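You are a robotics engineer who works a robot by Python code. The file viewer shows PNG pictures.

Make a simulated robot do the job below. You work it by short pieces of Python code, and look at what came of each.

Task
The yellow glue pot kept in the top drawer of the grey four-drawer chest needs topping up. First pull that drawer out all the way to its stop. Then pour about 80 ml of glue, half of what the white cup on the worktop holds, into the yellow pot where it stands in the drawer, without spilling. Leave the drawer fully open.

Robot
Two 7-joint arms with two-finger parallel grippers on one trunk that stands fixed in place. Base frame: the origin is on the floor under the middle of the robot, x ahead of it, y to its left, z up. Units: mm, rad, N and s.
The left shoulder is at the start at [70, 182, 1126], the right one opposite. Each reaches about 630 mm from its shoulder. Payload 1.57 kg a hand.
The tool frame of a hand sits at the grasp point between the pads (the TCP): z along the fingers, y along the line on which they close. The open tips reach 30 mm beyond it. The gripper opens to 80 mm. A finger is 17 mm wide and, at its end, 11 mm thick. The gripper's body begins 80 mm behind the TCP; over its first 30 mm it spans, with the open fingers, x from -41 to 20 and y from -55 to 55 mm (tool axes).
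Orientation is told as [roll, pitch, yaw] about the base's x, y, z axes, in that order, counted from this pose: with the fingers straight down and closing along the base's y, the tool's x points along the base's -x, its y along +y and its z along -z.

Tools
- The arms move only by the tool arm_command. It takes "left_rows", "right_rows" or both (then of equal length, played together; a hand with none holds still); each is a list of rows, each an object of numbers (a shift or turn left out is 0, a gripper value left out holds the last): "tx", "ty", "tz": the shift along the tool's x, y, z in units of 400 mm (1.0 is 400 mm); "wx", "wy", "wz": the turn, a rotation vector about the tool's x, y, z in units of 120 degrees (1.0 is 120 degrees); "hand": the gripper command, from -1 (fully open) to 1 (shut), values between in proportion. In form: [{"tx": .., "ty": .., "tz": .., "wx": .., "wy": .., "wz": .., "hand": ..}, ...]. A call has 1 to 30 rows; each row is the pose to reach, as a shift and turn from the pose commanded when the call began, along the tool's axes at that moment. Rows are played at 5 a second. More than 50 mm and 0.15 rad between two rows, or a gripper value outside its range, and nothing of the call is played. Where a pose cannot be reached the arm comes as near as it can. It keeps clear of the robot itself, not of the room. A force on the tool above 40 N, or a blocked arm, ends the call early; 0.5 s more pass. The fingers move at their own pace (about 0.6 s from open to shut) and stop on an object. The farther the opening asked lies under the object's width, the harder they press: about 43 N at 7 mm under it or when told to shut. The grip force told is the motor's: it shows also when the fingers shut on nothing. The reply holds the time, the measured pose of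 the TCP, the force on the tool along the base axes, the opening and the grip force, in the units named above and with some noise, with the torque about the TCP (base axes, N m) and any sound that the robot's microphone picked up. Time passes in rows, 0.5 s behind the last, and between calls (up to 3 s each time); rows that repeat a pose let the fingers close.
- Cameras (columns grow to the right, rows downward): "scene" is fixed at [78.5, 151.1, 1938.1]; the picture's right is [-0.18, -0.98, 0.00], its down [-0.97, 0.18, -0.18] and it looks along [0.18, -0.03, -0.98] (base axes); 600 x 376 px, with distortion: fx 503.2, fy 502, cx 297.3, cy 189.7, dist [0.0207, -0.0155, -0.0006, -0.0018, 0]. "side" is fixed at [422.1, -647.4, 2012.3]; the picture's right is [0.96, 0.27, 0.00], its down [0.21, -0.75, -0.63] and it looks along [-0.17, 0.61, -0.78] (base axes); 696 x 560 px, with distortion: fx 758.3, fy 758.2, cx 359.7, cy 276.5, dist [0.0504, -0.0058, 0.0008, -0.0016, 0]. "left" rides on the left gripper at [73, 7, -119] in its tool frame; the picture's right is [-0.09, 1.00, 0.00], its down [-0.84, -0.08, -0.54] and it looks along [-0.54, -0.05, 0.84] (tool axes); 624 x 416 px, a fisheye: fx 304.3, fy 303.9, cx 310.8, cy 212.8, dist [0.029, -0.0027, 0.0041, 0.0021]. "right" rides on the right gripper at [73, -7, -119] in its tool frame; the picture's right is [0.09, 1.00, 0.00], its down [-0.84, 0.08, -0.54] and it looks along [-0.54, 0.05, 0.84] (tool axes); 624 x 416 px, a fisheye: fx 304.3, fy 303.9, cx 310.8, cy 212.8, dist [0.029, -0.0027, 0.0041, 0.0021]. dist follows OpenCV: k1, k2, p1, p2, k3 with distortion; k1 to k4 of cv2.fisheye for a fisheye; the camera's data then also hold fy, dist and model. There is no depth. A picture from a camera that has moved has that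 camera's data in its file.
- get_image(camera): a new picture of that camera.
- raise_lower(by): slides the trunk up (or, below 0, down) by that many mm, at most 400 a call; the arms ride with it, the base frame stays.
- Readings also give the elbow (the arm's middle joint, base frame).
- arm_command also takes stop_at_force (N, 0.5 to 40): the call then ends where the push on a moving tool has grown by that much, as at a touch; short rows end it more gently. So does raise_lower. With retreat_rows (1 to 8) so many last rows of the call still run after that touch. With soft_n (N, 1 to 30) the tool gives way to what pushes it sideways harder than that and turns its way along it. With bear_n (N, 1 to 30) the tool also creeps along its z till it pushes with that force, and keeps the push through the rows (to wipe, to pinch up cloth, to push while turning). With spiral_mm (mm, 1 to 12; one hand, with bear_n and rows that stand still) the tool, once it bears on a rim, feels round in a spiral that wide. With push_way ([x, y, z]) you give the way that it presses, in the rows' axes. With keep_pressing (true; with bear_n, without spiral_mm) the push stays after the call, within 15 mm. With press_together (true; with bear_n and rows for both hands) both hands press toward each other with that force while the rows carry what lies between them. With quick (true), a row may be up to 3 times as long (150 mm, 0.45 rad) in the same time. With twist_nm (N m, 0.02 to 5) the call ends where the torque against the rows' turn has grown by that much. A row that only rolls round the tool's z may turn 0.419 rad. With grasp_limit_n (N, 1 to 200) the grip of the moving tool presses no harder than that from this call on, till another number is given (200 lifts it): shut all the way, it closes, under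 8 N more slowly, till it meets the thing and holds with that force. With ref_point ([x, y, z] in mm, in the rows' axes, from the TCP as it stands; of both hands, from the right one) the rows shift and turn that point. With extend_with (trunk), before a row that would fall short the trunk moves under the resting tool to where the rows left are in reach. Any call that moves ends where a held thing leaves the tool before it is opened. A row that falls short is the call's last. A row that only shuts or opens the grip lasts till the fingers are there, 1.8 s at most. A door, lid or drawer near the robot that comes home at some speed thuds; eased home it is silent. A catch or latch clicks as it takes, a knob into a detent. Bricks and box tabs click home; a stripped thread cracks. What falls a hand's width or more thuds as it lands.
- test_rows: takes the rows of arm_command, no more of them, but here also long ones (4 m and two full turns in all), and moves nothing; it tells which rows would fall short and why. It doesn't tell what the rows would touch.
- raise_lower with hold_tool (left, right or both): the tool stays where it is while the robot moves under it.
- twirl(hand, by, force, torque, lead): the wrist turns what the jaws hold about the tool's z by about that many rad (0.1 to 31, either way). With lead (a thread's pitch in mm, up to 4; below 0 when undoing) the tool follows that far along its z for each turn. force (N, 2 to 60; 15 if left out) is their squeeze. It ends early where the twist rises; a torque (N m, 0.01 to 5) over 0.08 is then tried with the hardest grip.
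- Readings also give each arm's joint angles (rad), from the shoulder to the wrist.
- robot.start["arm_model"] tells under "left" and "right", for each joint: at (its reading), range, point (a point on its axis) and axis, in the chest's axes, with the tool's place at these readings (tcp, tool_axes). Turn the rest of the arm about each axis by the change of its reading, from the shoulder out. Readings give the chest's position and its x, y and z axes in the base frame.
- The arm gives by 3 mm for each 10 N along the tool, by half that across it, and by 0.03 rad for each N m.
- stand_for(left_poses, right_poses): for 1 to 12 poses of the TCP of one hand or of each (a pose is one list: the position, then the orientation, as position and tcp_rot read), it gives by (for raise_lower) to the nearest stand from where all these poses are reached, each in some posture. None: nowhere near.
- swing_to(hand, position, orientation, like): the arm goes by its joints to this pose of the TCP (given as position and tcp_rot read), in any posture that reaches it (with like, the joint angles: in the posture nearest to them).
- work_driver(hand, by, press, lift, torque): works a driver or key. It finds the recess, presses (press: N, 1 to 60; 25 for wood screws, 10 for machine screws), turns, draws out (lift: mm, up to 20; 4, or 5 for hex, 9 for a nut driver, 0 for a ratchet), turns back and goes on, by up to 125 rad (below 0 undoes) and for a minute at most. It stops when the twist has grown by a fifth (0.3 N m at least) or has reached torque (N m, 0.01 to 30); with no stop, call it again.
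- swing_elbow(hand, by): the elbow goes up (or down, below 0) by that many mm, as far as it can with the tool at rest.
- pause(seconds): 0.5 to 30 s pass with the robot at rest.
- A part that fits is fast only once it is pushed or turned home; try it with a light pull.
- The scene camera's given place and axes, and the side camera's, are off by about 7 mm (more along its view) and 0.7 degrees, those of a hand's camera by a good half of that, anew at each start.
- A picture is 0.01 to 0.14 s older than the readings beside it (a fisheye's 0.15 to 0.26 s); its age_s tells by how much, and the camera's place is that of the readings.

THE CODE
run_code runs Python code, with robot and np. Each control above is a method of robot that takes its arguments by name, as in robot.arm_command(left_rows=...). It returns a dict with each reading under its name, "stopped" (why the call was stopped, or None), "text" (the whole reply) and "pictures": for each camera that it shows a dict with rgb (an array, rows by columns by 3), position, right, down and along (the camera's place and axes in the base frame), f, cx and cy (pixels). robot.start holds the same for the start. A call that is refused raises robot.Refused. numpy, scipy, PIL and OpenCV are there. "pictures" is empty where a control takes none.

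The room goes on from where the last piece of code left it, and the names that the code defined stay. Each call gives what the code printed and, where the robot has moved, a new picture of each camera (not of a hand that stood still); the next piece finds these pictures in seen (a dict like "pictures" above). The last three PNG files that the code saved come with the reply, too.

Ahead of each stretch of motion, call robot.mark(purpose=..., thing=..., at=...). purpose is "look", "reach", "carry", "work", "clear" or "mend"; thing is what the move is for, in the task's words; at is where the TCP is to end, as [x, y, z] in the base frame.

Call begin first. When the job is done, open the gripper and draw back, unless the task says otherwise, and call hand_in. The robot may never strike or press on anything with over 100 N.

Request:
begin()

```text
The code runs in /workdir/runs/start0.
time_s: 0.0
left_position: [241.9, 274.1, 1089.2]
left_tcp_rot: [-0.002, 0.0, 0.0]
left_ft_force: [-0.4, -0.4, 0.3]
left_moment: [-0.02, -0.02, 0.0]
left_grip_width: 80.3
left_finger_force: 0.0
left_joint angles: [0.23, 2.178, 0.272, 2.033, 2.342, -1.71, 0.534]
left_elbow: [63.3, 360.0, 1255.9]
right_position: [326.9, 36.7, 1067.2]
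right_tcp_rot: [-0.001, -0.001, 0.0]
right_ft_force: [-0.2, 0.2, 0.0]
right_moment: [0.01, 0.04, 0.0]
right_grip_width: 79.9
right_finger_force: 0.0
right_joint angles: [2.014, -0.042, -1.436, 1.246, -1.178, 1.806, -1.777]
right_elbow: [266.3, -149.7, 1221.4]
trunk travel left (down, up): [-764.0, 176.0]
chest position: [3.3, 1.5, 1126.9]
chest axes: [[1.0, -0.0002, -0.0019], [0.0002, 1.0, -0.0017], [0.0019, 0.0017, 1.0]]
at 0 s; pictures: scene, right, left, side
```

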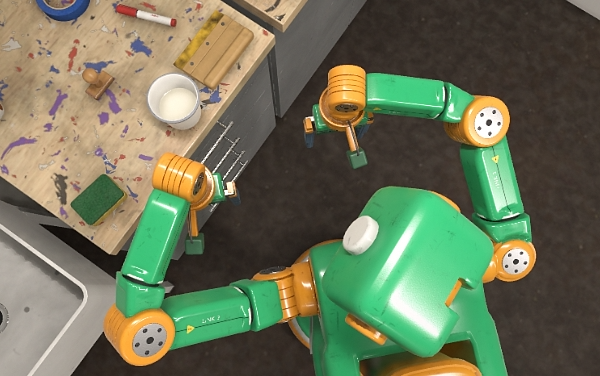

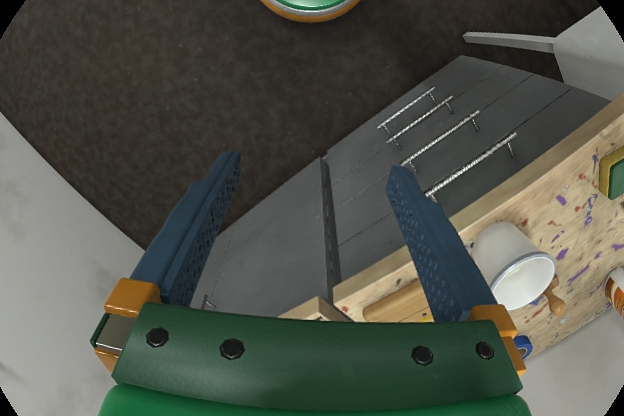

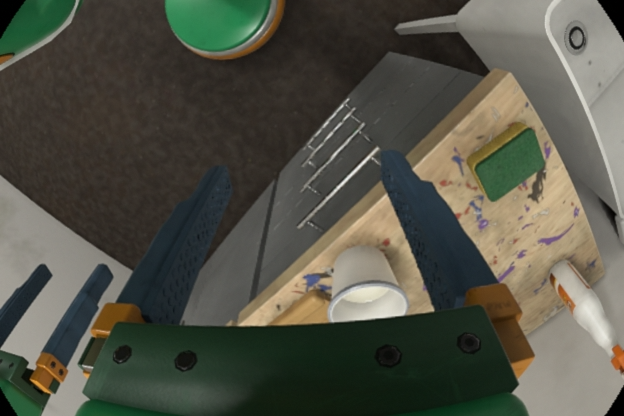

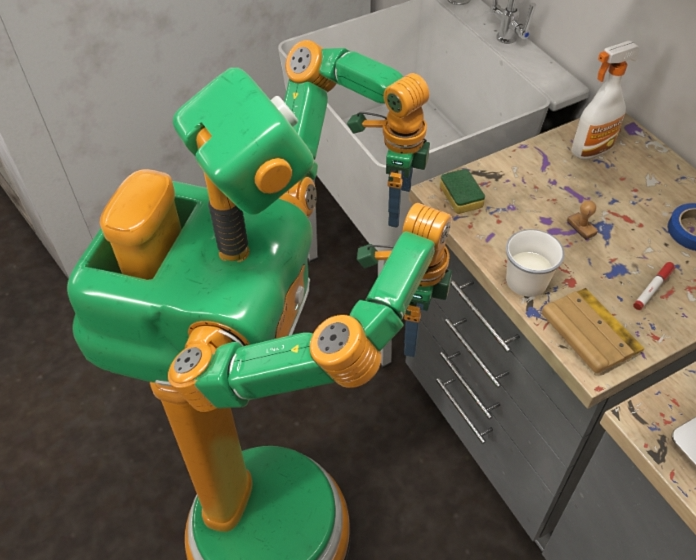

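```python
import numpy as np, cv2, json
from PIL import Image
np.set_printoptions(precision=3, suppress=True, linewidth=160)
S=robot.start
for k,v in S.items():
    if k not in('pictures','text'): print(k, v)
for k,p in S['pictures'].items():
    print(k,{a:(b if a!='rgb' else b.shape) for a,b in p.items()})
P0=S['pictures']
def crop(p,x0,y0,x1,y1,s,name):
    im=Image.fromarray(np.asarray(p['rgb'],dtype=np.uint8)).crop((x0,y0,x1,y1)).resize(((x1-x0)*s,(y1-y0)*s),Image.BICUBIC)
    im.save(name)
crop(P0['scene'],90,40,300,260,5,'a.png')
crop(P0['side'],400,200,660,460,4,'b.png')
crop(P0['left'],250,80,480,330,4,'c.png')
```

```text
stopped None
time_s 0.0
left_position [241.9, 274.1, 1089.2]
left_tcp_rot [-0.002, 0.0, 0.0]
left_ft_force [-0.4, -0.4, 0.3]
left_moment [-0.02, -0.02, 0.0]
left_grip_width 80.3
left_finger_force 0.0
left_joint angles [0.23, 2.178, 0.272, 2.033, 2.342, -1.71, 0.534]
left_elbow [63.3, 360.0, 1255.9]
right_position [326.9, 36.7, 1067.2]
right_tcp_rot [-0.001, -0.001, 0.0]
right_ft_force [-0.2, 0.2, 0.0]
right_moment [0.01, 0.04, 0.0]
right_grip_width 79.9
right_finger_force 0.0
right_joint angles [2.014, -0.042, -1.436, 1.246, -1.178, 1.806, -1.777]
right_elbow [266.3, -149.7, 1221.4]
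trunk travel left (down, up) [-764.0, 176.0]
chest position [3.3, 1.5, 1126.9]
chest axes [[1.0, -0.0002, -0.0019], [0.0002, 1.0, -0.0017], [0.0019, 0.0017, 1.0]]
arm_model {'left': {'at': [0.22969, 2.17835, 0.27175, 2.03331, 2.34223, -1.71095, 0.53355], 'range': [[-1.15192, 2.96706], [-0.40143, 2.56563], [-2.56563, 2.56563], [0.03491, 2.51327], [-2.86234, 2.86234], [-2.00713, 2.00713], [-3.00197, 3.00197]], 'point': [[67.9, 127.9, 0.1], [67.9, 180.1, 0.2], [59.3, 233.9, 36.7], [59.1, 355.8, 131.6], [120.3, 338.2, 156.2], [237.2, 269.1, 175.6], [237.4, 269.3, 120.6]], 'axis': [[0.0, -1.0, -0.0017], [0.9733, -0.0004, 0.2295], [0.131, -0.8201, -0.557], [0.4428, 0.5511, -0.7072], [-0.8523, 0.5037, -0.1412], [-0.5083, -0.8612, -0.0036], [-0.0031, -0.0024, 1.0]], 'slides': [False, False, False, False, False, False, False], 'tcp': [237.8, 269.6, -34.4], 'tool_axes': [[-1.0, -0.0003, -0.0031], [-0.0003, 1.0, 0.0024], [0.0031, 0.0024, -1.0]]}, 'right': {'at': [2.01428, -0.04136, -1.43693, 1.24547, -1.1774, 1.80554, -1.77692], 'range': [[-1.15192, 2.96706], [-0.40143, 2.56563], [-2.56563, 2.56563], [0.03491, 2.51327], [-2.86234, 2.86234], [-2.00713, 2.00713], [-3.00197, 3.00197]], 'point': [[67.9, -131.7, -0.3], [67.9, -183.9, -0.4], [127.0, -181.3, 27.8], [262.7, -152.9, 96.0], [295.3, -97.8, 119.6], [322.6, 32.6, 152.0], [322.7, 32.8, 97.0]], 'axis': [[0.0, -1.0, -0.0017], [0.4307, 0.0015, -0.9025], [0.9017, 0.0406, 0.4304], [-0.4219, -0.1349, 0.8966], [0.1987, 0.9511, 0.2366], [-0.9787, 0.2051, -0.0022], [0.003, 0.0036, -1.0]], 'slides': [False, False, False, False, False, False, False], 'tcp': [323.2, 33.4, -57.9], 'tool_axes': [[-1.0, 0.0004, -0.003], [0.0004, 1.0, 0.0036], [0.003, 0.0036, -1.0]]}}
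scene {'position': array([  78.5,  151.1, 1938.1]), 'right': array([-0.18 , -0.984,  0.   ]), 'down': array([-0.968,  0.177, -0.18 ]), 'along': array([ 0.177, -0.033, -0.984]), 'f': 503.2, 'cx': 297.3, 'cy': 189.7, 'fy': 502.0, 'dist': array([ 0.021, -0.015, -0.001, -0.002,  0.   ]), 'model': 'radial', 'age_s': 0.075, 'rgb': (376, 600, 3)}
right {'position': array([ 254. ,   30.4, 1186.2]), 'right': array([-0.091,  0.996, -0.   ]), 'down': array([0.837, 0.076, 0.542]), 'along': array([ 0.54 ,  0.049, -0.84 ]), 'f': 304.3, 'cx': 310.8, 'cy': 212.8, 'fy': 303.9, 'dist': array([ 0.029, -0.003,  0.004,  0.002]), 'model': 'fisheye', 'age_s': 0.237, 'rgb': (416, 624, 3)}
left {'position': array([ 168.6,  279.4, 1209.6]), 'right': array([ 0.091,  0.996, -0.002]), 'down': array([ 0.837, -0.075,  0.542]), 'along': array([ 0.54 , -0.051, -0.84 ]), 'f': 304.3, 'cx': 310.8, 'cy': 212.8, 'fy': 303.9, 'dist': array([ 0.029, -0.003,  0.004,  0.002]), 'model': 'fisheye', 'age_s': 0.225, 'rgb': (416, 624, 3)}
side {'position': array([ 422.1, -647.4, 2012.3]), 'right': array([0.962, 0.272, 0.   ]), 'down': array([ 0.211, -0.747, -0.631]), 'along': array([-0.172,  0.607, -0.776]), 'f': 758.3, 'cx': 359.7, 'cy': 276.5, 'fy': 758.2, 'dist': array([ 0.05 , -0.006,  0.001, -0.002,  0.   ]), 'model': 'radial', 'age_s': 0.076, 'rgb': (560, 696, 3)}
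at 0 s; pictures: a.png, b.png, c.png
```

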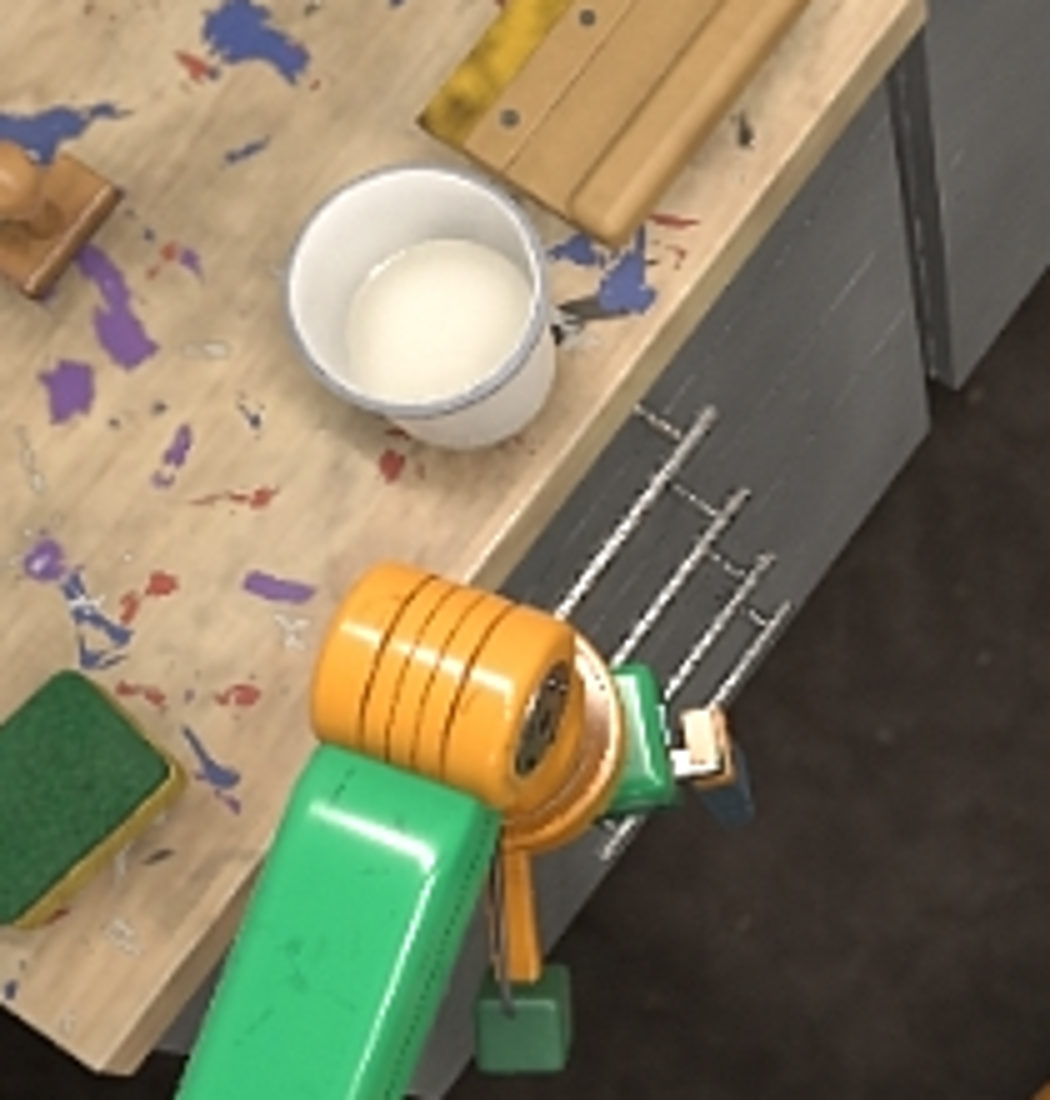

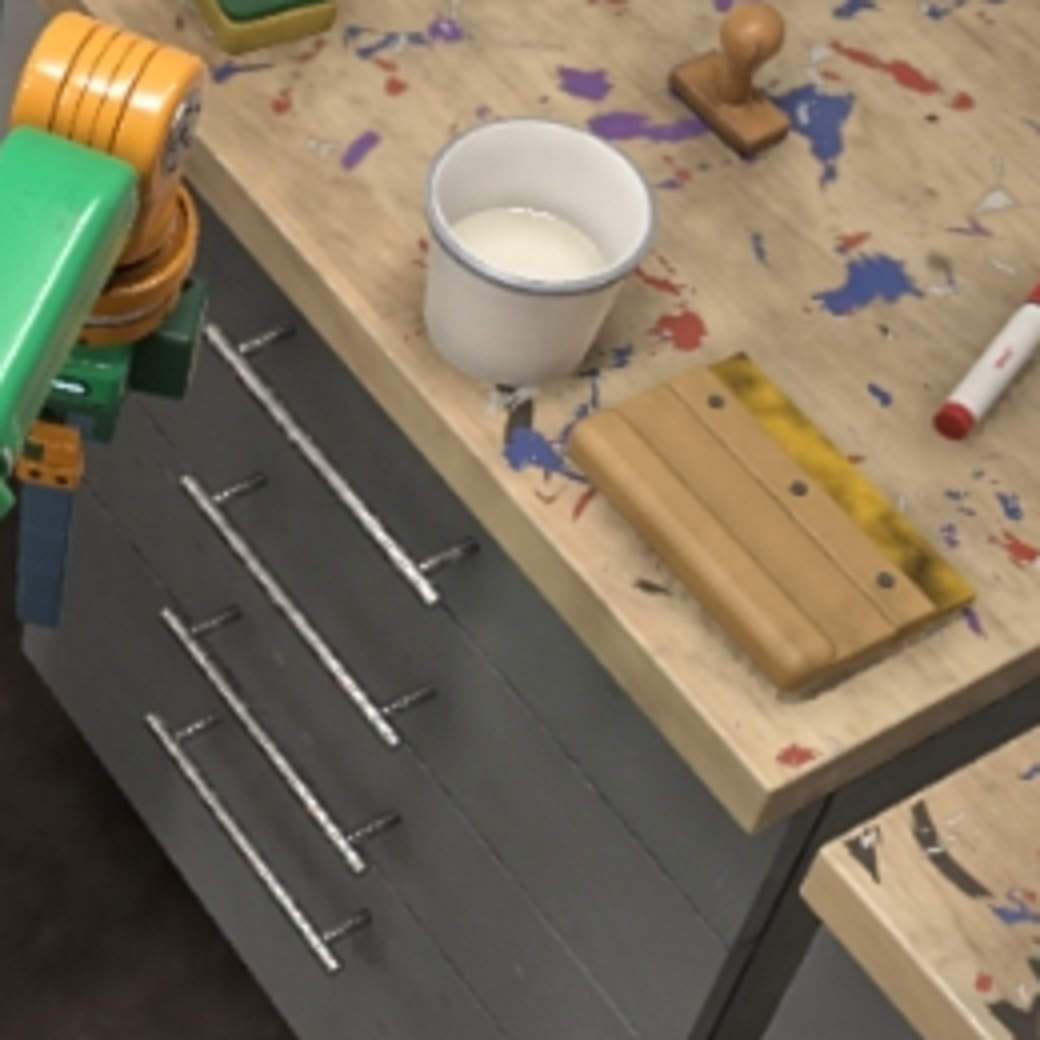

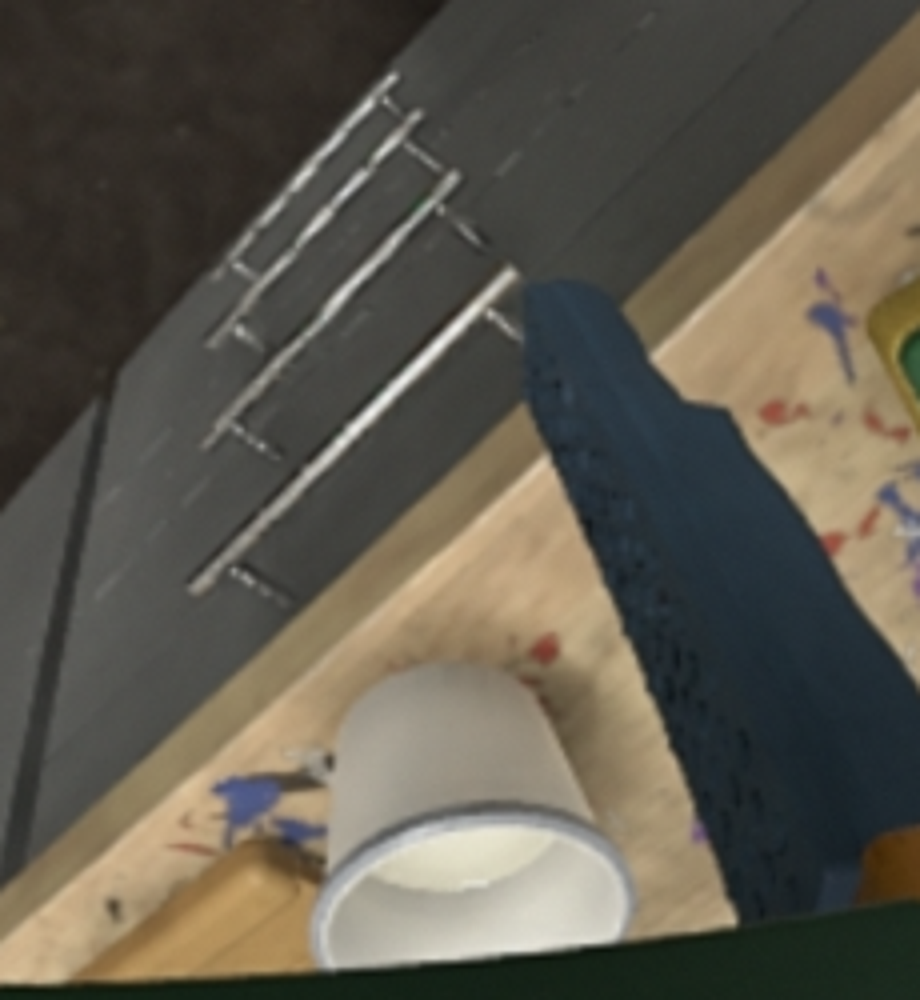

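```python
from scipy.spatial.transform import Rotation as Rot
from scipy.optimize import least_squares
def camR(p):
    R=np.array([p['right'],p['down'],p['along']],float).T
    u,s,vt=np.linalg.svd(R); return u@vt
def Kof(p): return np.array([[p['f'],0,p['cx']],[0,p.get('fy',p['f']),p['cy']],[0,0,1.]])
def ray(p,uv):
    pt=np.array(uv,float).reshape(-1,1,2)
    if p['model']=='fisheye':
        x=(pt[:,0,0]-p['cx'])/p['f']; y=(pt[:,0,1]-p['cy'])/p['fy']
        td=np.hypot(x,y); k=p['dist']; th=td.copy()
        for i in range(30):
            th=td/(1+k[0]*th**2+k[1]*th**4+k[2]*th**6+k[3]*th**8)
        s=np.sin(th)/np.maximum(td,1e-9)
        d=np.stack([x*s,y*s,np.cos(th)],1)
    else:
        n=cv2.undistortPoints(pt,Kof(p),np.array(p['dist'],float)).reshape(-1,2)
        d=np.c_[n,np.ones(len(n))]
    d=d@camR(p).T
    d/=np.linalg.norm(d,axis=1,keepdims=True)
    return d[0] if np.ndim(uv)==1 else d
def proj(p,X):
    X1=np.atleast_2d(np.array(X,float))
    c=(X1-p['position'])@camR(p)
    if p['model']=='fisheye':
        r=np.hypot(c[:,0],c[:,1]); th=np.arctan2(r,c[:,2]); k=p['dist']
        td=th*(1+k[0]*th**2+k[1]*th**4+k[2]*th**6+k[3]*th**8)
        uv=np.stack([p['f']*td*c[:,0]/np.maximum(r,1e-9)+p['cx'],p['fy']*td*c[:,1]/np.maximum(r,1e-9)+p['cy']],1)
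    else:
        uv=cv2.projectPoints(c.reshape(-1,1,3),np.zeros(3),np.zeros(3),Kof(p),np.array(p['dist'],float))[0].reshape(-1,2)
    return uv[0] if np.ndim(X)==1 else uv
def tri(obs):
    A=np.zeros((3,3));b=np.zeros(3)
    for p,uv in obs:
        d=ray(p,uv);M=np.eye(3)-np.outer(d,d);A+=M;b+=M@p['position']
    X=np.linalg.solve(A,b)
    res=[np.linalg.norm(np.cross(X-p['position'],ray(p,uv))) for p,uv in obs]
    return X,np.array(res)
def onz(p,uv,z):
    d=ray(p,uv); return p['position']+d*(z-p['position'][2])/d[2]
def un(x0,y0,s): return lambda x,y:(x0+(x+.5)/s-.5,y0+(y+.5)/s-.5)
a=un(90,40,5);b=un(400,200,4);c=un(250,80,4)
sc,sd,lf,rt=P0['scene'],P0['side'],P0['left'],P0['right']
print('h1 right end',tri([(sc,a(711,408)),(sd,b(433,601)),(lf,c(194,589))]))
print('h1 left end',tri([(sd,b(209,327)),(lf,c(514,270)),(rt,(516,133))]))
print('h2 right end',tri([(sc,a(745,490)),(sd,b(396,744)),(lf,c(205,445))]))
print('h2 left end',tri([(sd,b(186,478)),(lf,c(456,173)),(rt,(479,111))]))
print('h3 right end',tri([(sc,a(770,555)),(sd,b(362,869)),(lf,c(209,347))]))
print('h4 right end',tri([(sc,a(790,603)),(sd,b(336,969)),(lf,c(216,277))]))
print('h4 left end',tri([(sc,a(604,858)),(sd,b(150,715)),(lf,c(396,73))]))
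print('post base',tri([(sd,b(472,547)),(lf,c(291,604))]))
print('top corner right',tri([(sc,(275,37)),(sd,b(765,795))]))
print('top corner left',tri([(sc,a(102,1070)),(lf,(499,69))]))
print('red blob',tri([(sc,a(392,465)),(lf,c(543,648))]))
print('purple blob',tri([(sc,a(278,587)),(sd,b(360,148))]))
print('purple blob2',tri([(sc,a(68,390)),(sd,b(585,82))]))
crop(P0['right'],360,60,624,330,4,'a.png')
crop(P0['scene'],0,0,320,260,4,'b.png')
crop(P0['side'],380,100,696,440,4,'c.png')
```

```text
h1 right end (array([479.688, 231.193, 768.304]), array([7.546, 4.565, 3.944]))
h1 left end (array([337.66 , 366.336, 772.607]), array([2.682, 0.969, 2.133]))
h2 right end (array([479.81 , 231.421, 632.887]), array([6.111, 3.765, 3.537]))
h2 left end (array([337.32 , 365.311, 640.211]), array([3.315, 0.622, 3.724]))
h3 right end (array([479.685, 230.716, 500.938]), array([7.225, 4.142, 4.719]))
h4 right end (array([480.125, 231.837, 377.51 ]), array([6.318, 3.455, 3.965]))
h4 left end (array([339.206, 370.758, 378.594]), array([7.998, 3.611, 6.054]))
post base (array([491.734, 268.367, 765.52 ]), array([2.142, 2.142]))
top corner right (array([626.594, 100.219, 866.923]), array([3.405, 3.405]))
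top corner left (array([215.412, 558.492, 780.502]), array([2.249, 2.249]))
red blob (array([448.726, 367.552, 866.862]), array([5.135, 5.135]))
purple blob (array([398.519, 427.172, 864.843]), array([4.913, 4.913]))
purple blob2 (array([503.444, 505.905, 864.632]), array([5.899, 5.899]))
at 0 s; pictures: a.png, b.png, c.png
```

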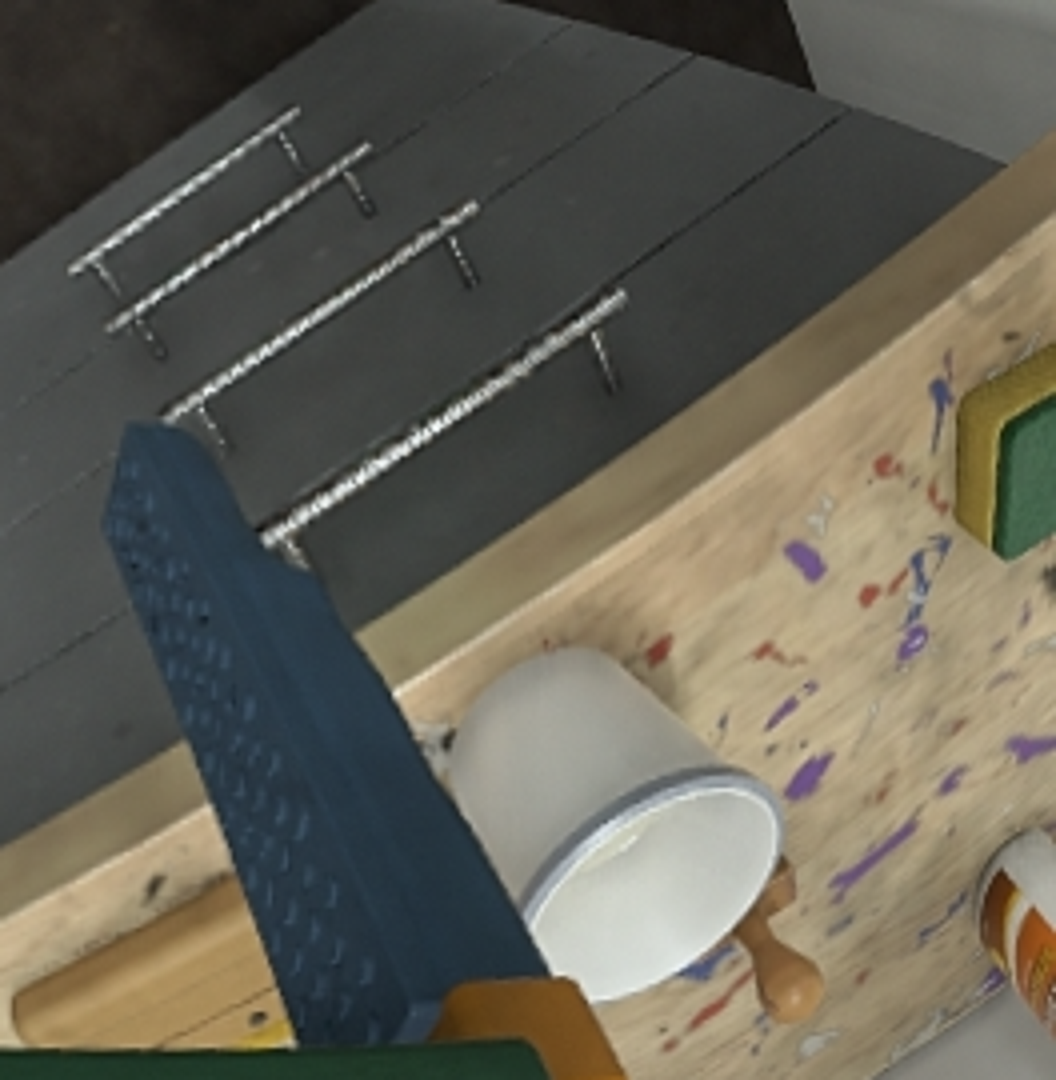

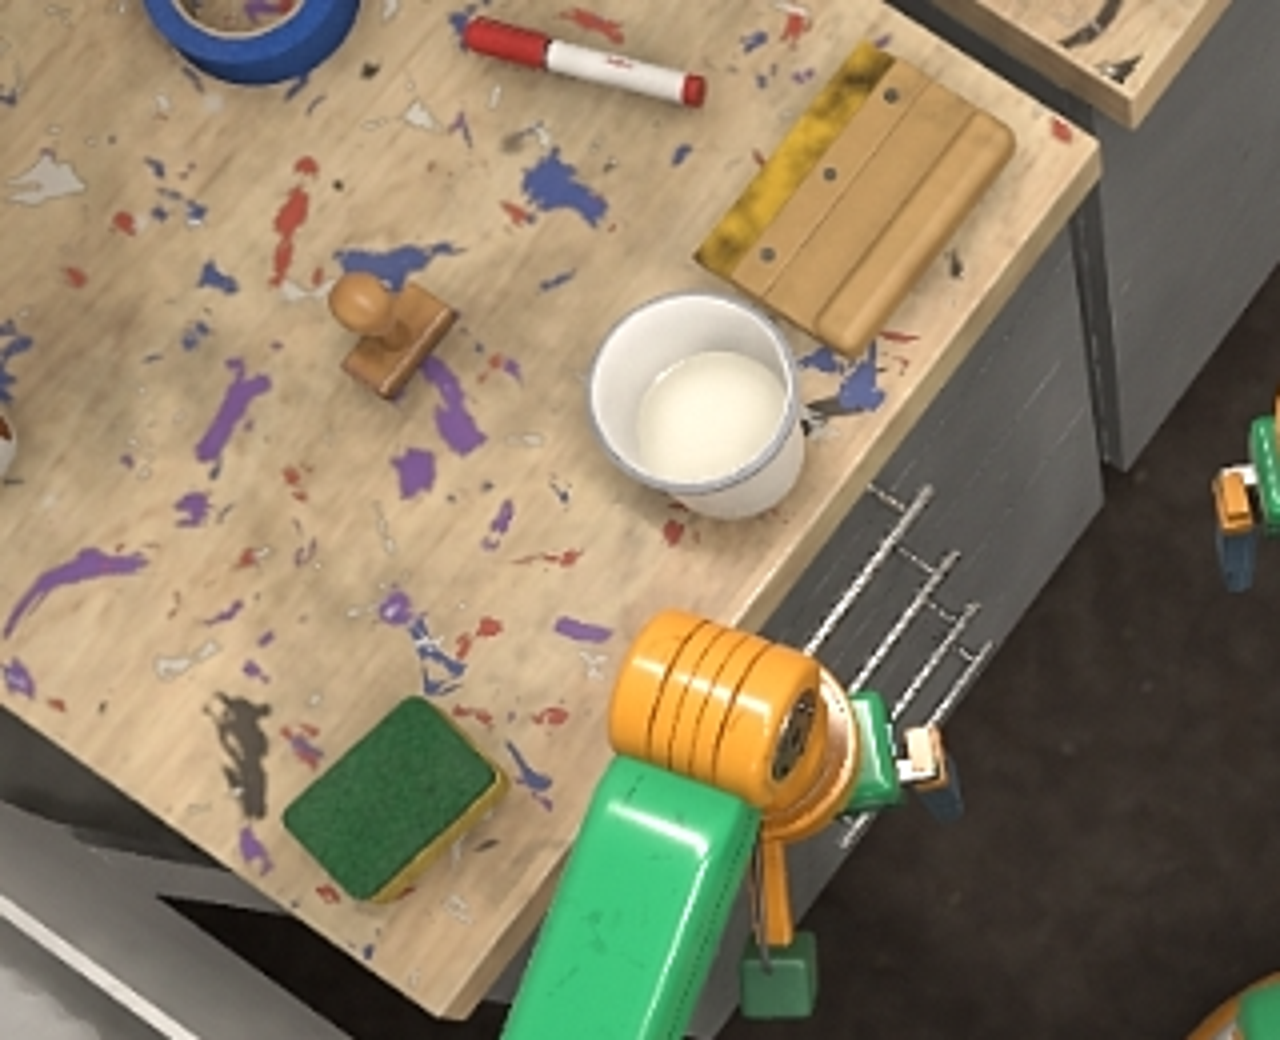

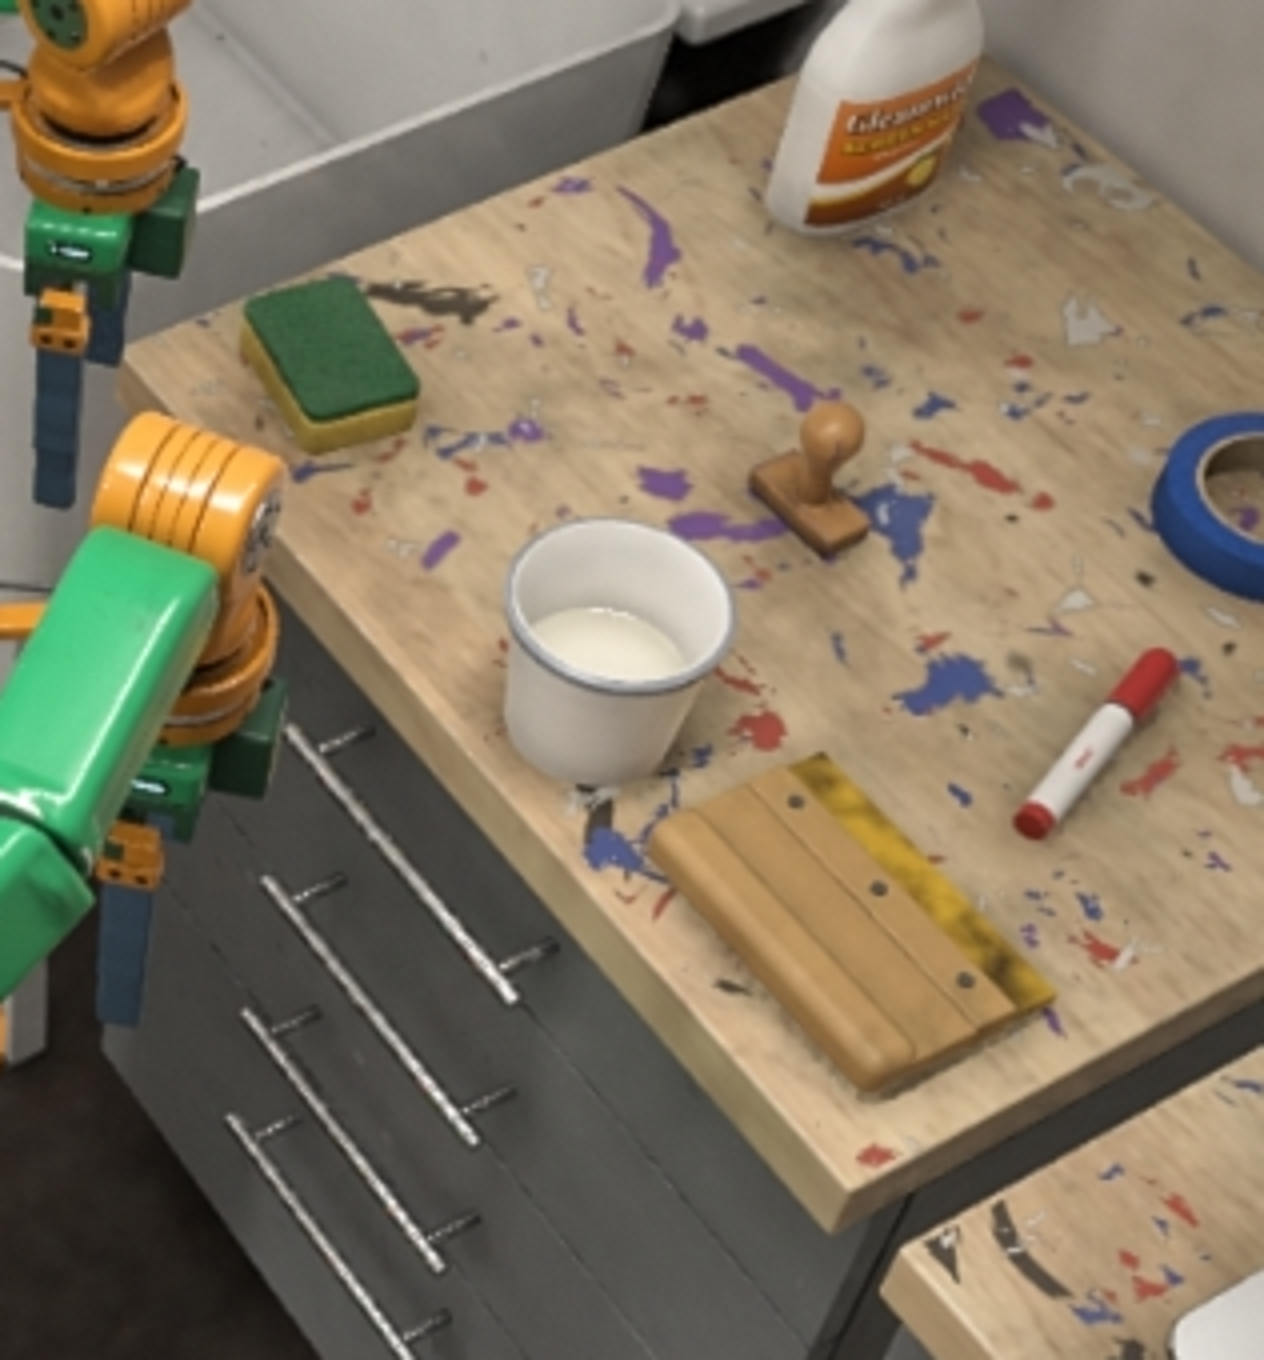

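```python
A_=un(360,60,4);B_=un(0,0,4);C_=un(380,100,4)
pts={
't1':dict(scene=a(392,465),left=c(543,648),right=A_(658,650)),
't2':dict(scene=B_(583,629),side=C_(440,549),right=A_(803,560)),
't3':dict(scene=B_(414,472),side=C_(665,483),right=A_(810,775)),
't4':dict(scene=B_(551,716),side=C_(362,503),right=A_(884,466),left=c(777,413)),
't5':dict(scene=B_(489,627),side=C_(476,487),right=A_(868,596),left=c(832,545)),
't6':dict(scene=B_(396,607),side=C_(526,430),right=A_(914,643)),
't7':dict(scene=B_(1061,129),side=C_(876,1156)),
't8':dict(scene=B_(955,264),side=C_(729,986),right=A_(155,886),left=c(114,908)),
't9':dict(scene=B_(369,69),side=C_(1146,578)),
't10':dict(scene=B_(338,185),side=C_(1012,518)),
't11':dict(scene=B_(124,222),side=C_(1020,361)),
't12':dict(scene=B_(76,277),side=C_(970,315)),
't13':dict(scene=B_(191,509),side=C_(690,328)),
't14':dict(scene=B_(681,154),side=C_(960,795)),
'tcR':dict(scene=B_(1099,146),side=C_(846,1194)),
'tcL':dict(scene=B_(441,1015),side=C_(126,350)),
's1':dict(scene=B_(891,95),side=C_(965,980)),
's2':dict(scene=B_(829,174),side=C_(878,888)),
's3':dict(scene=B_(767,255),side=C_(795,801)),
'h1R':dict(scene=a(711,408),side=b(433,601),left=c(194,589)),
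'h1L':dict(side=b(209,327),left=c(514,270),right=A_(626,294)),
'h2R':dict(scene=a(745,490),side=b(396,744),left=c(205,445)),
'h2L':dict(side=b(186,478),left=c(456,173),right=A_(478,205)),
'h3R':dict(scene=a(770,555),side=b(362,869),left=c(209,347),right=A_(107,329)),
'h3L':dict(side=b(166,610),left=c(420,112),right=A_(371,146)),
'h4R':dict(scene=a(790,603),side=b(336,969),left=c(216,277),right=A_(70,270)),
'h4L':dict(scene=a(604,858),side=b(150,715),left=c(396,73),right=A_(299,110)),
'p1R':dict(side=b(472,547),left=c(291,604)),
'p1L':dict(side=b(290,332),right=A_(614,390)),
}
known=[('side',C_(54,503),np.array([241.9,274.1-50,1059.2])),('side',C_(118,1022),np.array([326.9,36.7-50,1037.2]))]
cams=['scene','side','left','right']
def adj(p,d):
    q=dict(p); R=camR(p)@Rot.from_rotvec(d[3:]).as_matrix()
    q['position']=np.array(p['position'])+camR(p)@d[:3]; q['right'],q['down'],q['along']=R.T; return q
names=list(pts)
X0=np.array([tri([(P0[k],uv) for k,uv in pts[n].items()])[0] for n in names])
def resid(x):
    D=x[:24].reshape(4,6); X=x[25:].reshape(-1,3); zt=x[24]
    Q={k:adj(P0[k],D[i]) for i,k in enumerate(cams)}
    r=[]
    for n,Xi in zip(names,X):
        for k,uv in pts[n].items(): r+=list((proj(Q[k],Xi)-uv)/0.5)
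        if n[0]=='t': r.append((Xi[2]-zt)/0.5)
    Xd=dict(zip(names,X))
    for i in '1234': r.append((Xd['h%sR'%i][2]-Xd['h%sL'%i][2])/0.5)
    for i in '234':
        for s in 'LR': r+=list((Xd['h'+i+s]-Xd['h1'+s])[:2]/0.7)
    for k,uv,Xk in known: r+=list((proj(Q[k],Xk)-uv)/2.0)
    for i,k in enumerate(cams):
        s=1 if i<2 else .55
        r+=list(D[i,:3]/(np.array([4,4,7])*s))+list(D[i,3:]/(0.008*s))
    return np.array(r)
sol=least_squares(resid,np.r_[np.zeros(24),865,X0.ravel()],loss='soft_l1',x_scale='jac')
D=sol.x[:24].reshape(4,6);print(D,sol.x[24],sol.cost)
XX=dict(zip(names,sol.x[25:].reshape(-1,3)))
CAL={k:D[i] for i,k in enumerate(cams)}
Q0={k:adj(P0[k],CAL[k]) for k in cams}
for n in names: print(n,XX[n],[np.round(np.linalg.norm(proj(Q0[k],XX[n])-uv),1) for k,uv in pts[n].items()])
for k,uv,Xk in known: print(proj(Q0[k],Xk)-uv)
```

```text
[[ 0.616 -1.184 15.657  0.     0.004 -0.001]
 [ 1.556  0.795 -5.098  0.001  0.001  0.002]
 [ 1.72   0.659  2.867  0.003  0.003  0.003]
 [-1.844 -0.249 -0.028 -0.005 -0.003 -0.003]] 871.494298572514 23.26849239815712
t1 [444.609 363.234 871.441] [np.float64(0.1), np.float64(0.3), np.float64(0.2)]
t2 [399.432 418.2   871.461] [np.float64(0.0), np.float64(0.4), np.float64(0.4)]
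t3 [502.636 496.622 871.417] [np.float64(0.1), np.float64(0.4), np.float64(0.4)]
t4 [355.424 439.855 871.375] [np.float64(0.5), np.float64(0.2), np.float64(0.5), np.float64(0.2)]
t5 [409.969 467.92  871.437] [np.float64(0.4), np.float64(0.2), np.float64(0.3), np.float64(0.8)]
t6 [428.875 514.883 871.616] [np.float64(0.2), np.float64(0.1), np.float64(0.3)]
t7 [638.81  118.249 871.578] [np.float64(0.3), np.float64(0.2)]
t8 [569.004 189.331 871.761] [np.float64(0.5), np.float64(0.5), np.float64(0.1), np.float64(0.4)]
t9 [742.211 494.112 871.551] [np.float64(0.2), np.float64(0.2)]
t10 [675.97  518.567 871.5  ] [np.float64(0.0), np.float64(0.0)]
t11 [674.157 636.316 871.507] [np.float64(0.1), np.float64(0.1)]
t12 [646.438 665.069 871.523] [np.float64(0.1), np.float64(0.1)]
t13 [502.594 615.848 871.474] [np.float64(0.2), np.float64(0.2)]
t14 [661.605 329.365 871.504] [np.float64(0.0), np.float64(0.0)]
tcR [627.41   97.251 871.306] [np.float64(0.9), np.float64(0.6)]
tcL [209.798 516.158 871.476] [np.float64(0.8), np.float64(1.4)]
s1 [665.743 207.479 890.991] [np.float64(0.1), np.float64(0.1)]
s2 [625.122 248.072 891.195] [np.float64(0.0), np.float64(0.0)]
s3 [584.36  288.339 891.087] [np.float64(0.1), np.float64(0.1)]
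h1R [481.128 230.574 766.04 ] [np.float64(0.6), np.float64(0.2), np.float64(0.5)]
h1L [341.022 370.454 766.135] [np.float64(0.1), np.float64(0.4), np.float64(0.2)]
h2R [481.207 230.729 630.71 ] [np.float64(0.2), np.float64(0.2), np.float64(0.3)]
h2L [340.963 370.38  630.754] [np.float64(0.0), np.float64(0.4), np.float64(0.4)]
h3R [481.211 230.439 496.789] [np.float64(0.2), np.float64(0.1), np.float64(0.5), np.float64(0.3)]
h3L [340.936 370.328 496.794] [np.float64(0.1), np.float64(0.3), np.float64(0.1)]
h4R [481.126 230.684 376.213] [np.float64(0.1), np.float64(0.3), np.float64(0.7), np.float64(0.3)]
h4L [341.033 370.356 376.274] [np.float64(0.2), np.float64(0.5), np.float64(0.3), np.float64(0.2)]
p1R [495.63  272.095 760.8  ] [np.float64(0.4), np.float64(0.4)]
p1L [382.705 381.32  765.5  ] [np.float64(0.7), np.float64(0.5)]
[1.374 0.948]
[1.3   1.288]
at 0 s; pictures: none, as the robot has not moved
```

```python
def avg_img(cam,n=6):
    ims=[robot.get_image(camera=cam) for i in range(n)]
    ps=[(r['pictures'][cam] if 'pictures' in r else r) for r in ims]
    p=dict(ps[-1]); p['rgb']=np.mean([q['rgb'].astype(float) for q in ps],0).round().astype(np.uint8)
    return adj(p,CAL[cam]),ims[-1]
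r=robot.get_image(camera='scene'); print({k:v for k,v in r.items() if k!='pictures'})
crop(P0['scene'],140,65,210,135,14,'a.png')
crop(P0['side'],498,222,572,302,13,'b.png')
crop(P0['right'],465,215,565,315,10,'c.png')
```

```text
{'stopped': None, 'text': 'taken', 'taken': ''}
at 0 s; pictures: a.png, b.png, c.png
```

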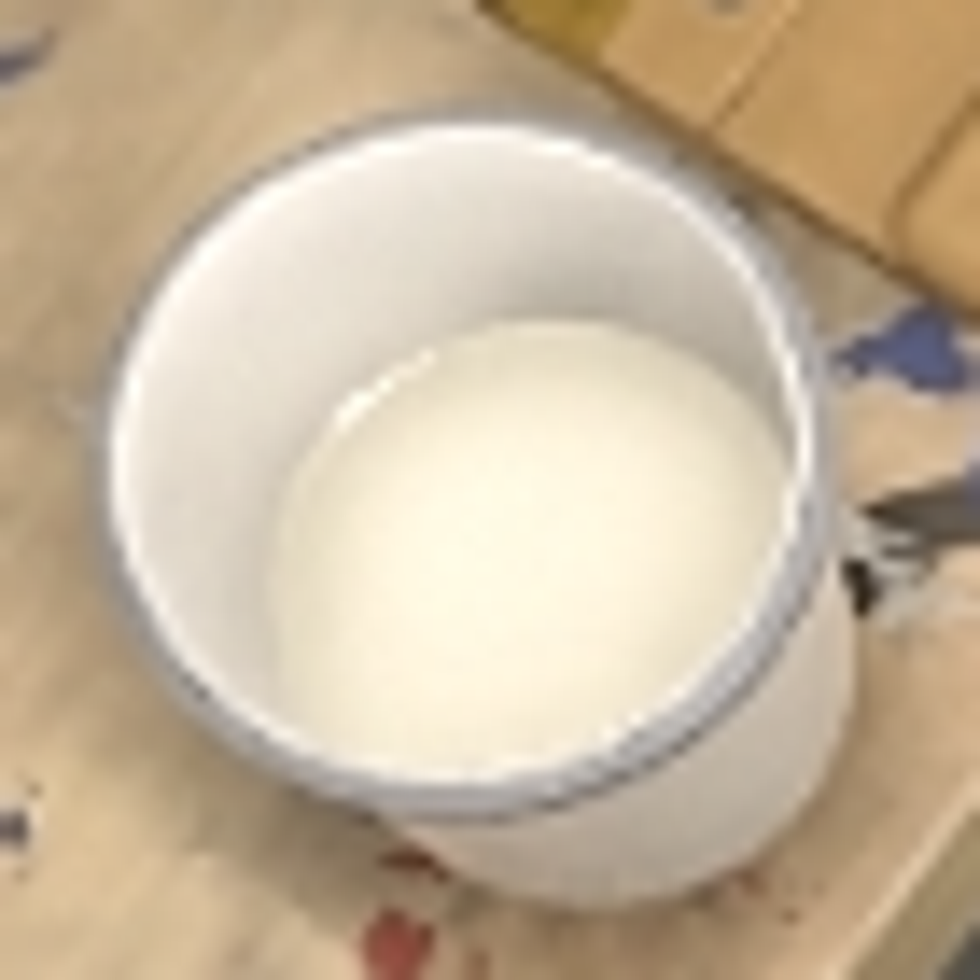

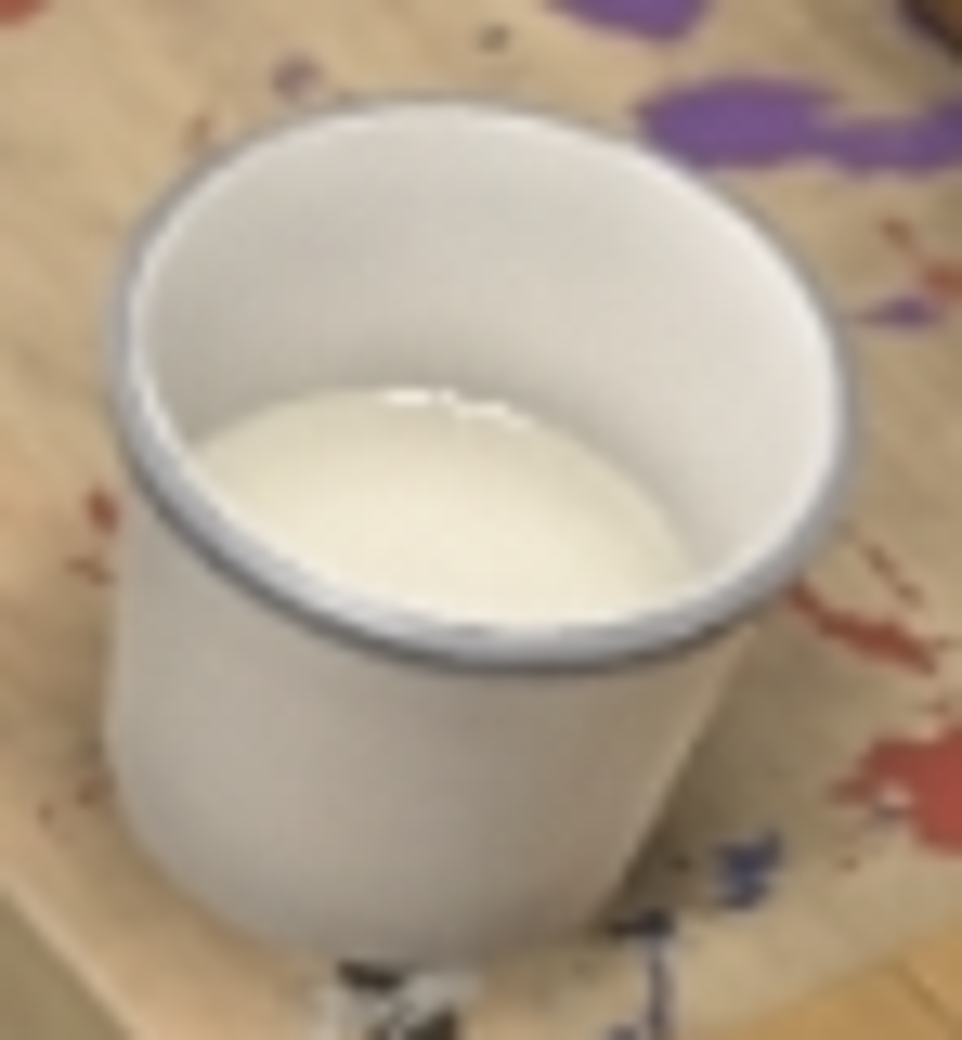

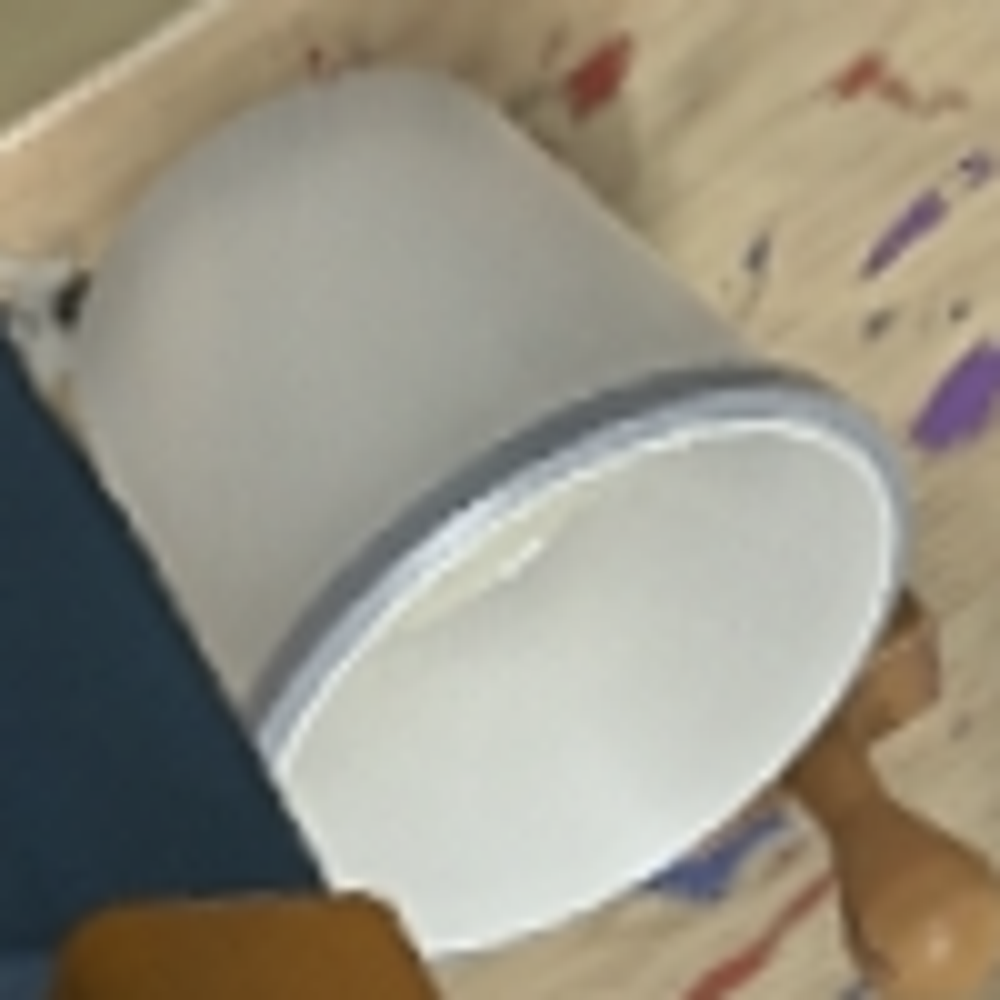

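```python
ua=un(140,65,14);ub=un(498,222,13);uc=un(465,215,10)
rim={'scene':[ua(*p) for p in [(470,125),(300,160),(165,290),(112,460),(160,620),(290,745),(450,783),(620,745),(750,630),(807,460),(760,290),(620,160)]],
'side':[ub(*p) for p in [(440,103),(270,145),(160,250),(133,350),(190,480),(330,585),(510,630),(690,598),(810,505),(838,400),(780,255),(630,140)]],
'right':[uc(*p) for p in [(275,770),(380,615),(540,482),(740,420),(855,455),(892,540),(850,680),(740,810),(600,905),(460,950)]],
'left':[c(*p) for p in [(325,925),(380,855),(490,820),(580,845),(622,900)]]}
def fitcircle(obs,Q,x0,fix=None):
    def f(x):
        r=[]
        for k,l in obs.items():
            for uv in l:
                X=onz(Q[k],uv,x[2]); r.append(np.hypot(*(X[:2]-x[:2]))-x[3])
        if fix: 
            for i,v in fix.items(): r.append((x[i]-v)*10)
        return r
    s=least_squares(f,x0); return s.x,np.std(s.fun)
cupr,e=fitcircle(rim,Q0,[490,335,960,48]);print('rim',cupr,e)
liq={'scene':[ua(*p) for p in [(540,318),(660,338),(760,420),(400,370),(300,470),(272,580),(290,680)]],
'side':[ub(*p) for p in [(200,445),(290,398),(400,388),(540,415),(640,480),(695,565)]],
'right':[uc(*p) for p in [(410,632),(510,580),(600,490)]],
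'left':[c(*p) for p in [(385,880),(450,890),(510,875),(550,845)]]}
print('liq',fitcircle(liq,Q0,[490,335,900,42]),fitcircle(liq,Q0,[490,335,900,42],{0:cupr[0],1:cupr[1]}))
base={'scene':[ua(*p) for p in [(450,868),(600,908),(740,865),(830,750),(855,650)]],
'side':[ub(*p) for p in [(110,750),(170,880),(290,955),(450,972),(580,930)]],
'right':[uc(*p) for p in [(85,320),(150,190),(270,100),(390,66),(470,95)]]}
print('base',fitcircle(base,Q0,[490,335,875,42]),fitcircle(base,Q0,[490,335,875,42],{0:cupr[0],1:cupr[1]}))
U=np.array([1,-1,0])/2**.5;N=np.array([1,1,0])/2**.5;Z=np.array([0,0,1.])
def cf(X): return np.array([X@U,X@N,X[2]])
def bf(u,n,z): return u*U+n*N+z*Z
print('cup in chest frame',cf(cupr[:3]))
for n in ['h1R','h1L','p1R','p1L','tcR','tcL']: print(n,cf(XX[n]))
# drawer front edges
def onn(p,uv,n):
    d=ray(p,uv); return p['position']+d*(n-p['position']@N)/(d@N)
for uv in [A_(850,108),A_(695,55),A_(1005,165),A_(0,690),A_(120,622)]: print(cf(onn(Q0['right'],uv,541)))
for uv in [b(730,950),b(820,800),b(755,833)]: print(cf(onn(Q0['side'],uv,541)),cf(onn(Q0['side'],uv,513)))
# squeegee
print('sq',[cf(tri([(Q0['scene'],B_(*p)),(Q0['side'],C_(*q))])[0]) for p,q in [((697,257),(825,753)),((855,352),(652,835))]])
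# robot column and body
for uv,z in [((226,530),250),((267,446),200),((349,540),100)]: print(onz(Q0['side'],uv,z))
crop(P0['side'],40,140,460,560,3,'a.png')
```

```text
rim [486.253 326.445 961.431  49.536] 0.8542186298395064
liq (array([486.422, 326.871, 910.058,  40.332]), np.float64(0.5438538517704532)) (array([486.25 , 326.464, 910.253,  40.448]), np.float64(0.5518846425038619))
base (array([486.643, 326.859, 871.103,  39.932]), np.float64(0.6849503711253562)) (array([486.261, 326.449, 871.348,  39.69 ]), np.float64(0.665367903065946))
cup in chest frame [113.002 574.664 961.431]
h1R [177.169 503.249 766.04 ]
h1L [-20.812 503.09  766.135]
p1R [158.063 542.864 760.8  ]
p1L [  0.98  540.247 765.5  ]
tcR [374.879 512.413 871.306]
tcL [-216.629  513.329  871.476]
[-212.581  541.     697.753]
[-214.024  541.     563.936]
[-213.827  541.     800.554]
[318.254 541.    699.181]
[247.646 541.    705.102]
[375.886 541.    701.503] [391.247 513.    754.011]
[383.421 541.    853.153] [398.481 513.    899.602]
[362.351 541.    791.637] [378.252 513.    840.544]
sq [array([189.224, 653.014, 881.893]), array([192.196, 546.241, 890.432])]
[-58.6   -87.217 250.   ]
[-53.502 161.868 200.   ]
[209.208  19.359 100.   ]
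at 0 s; pictures: a.png
```

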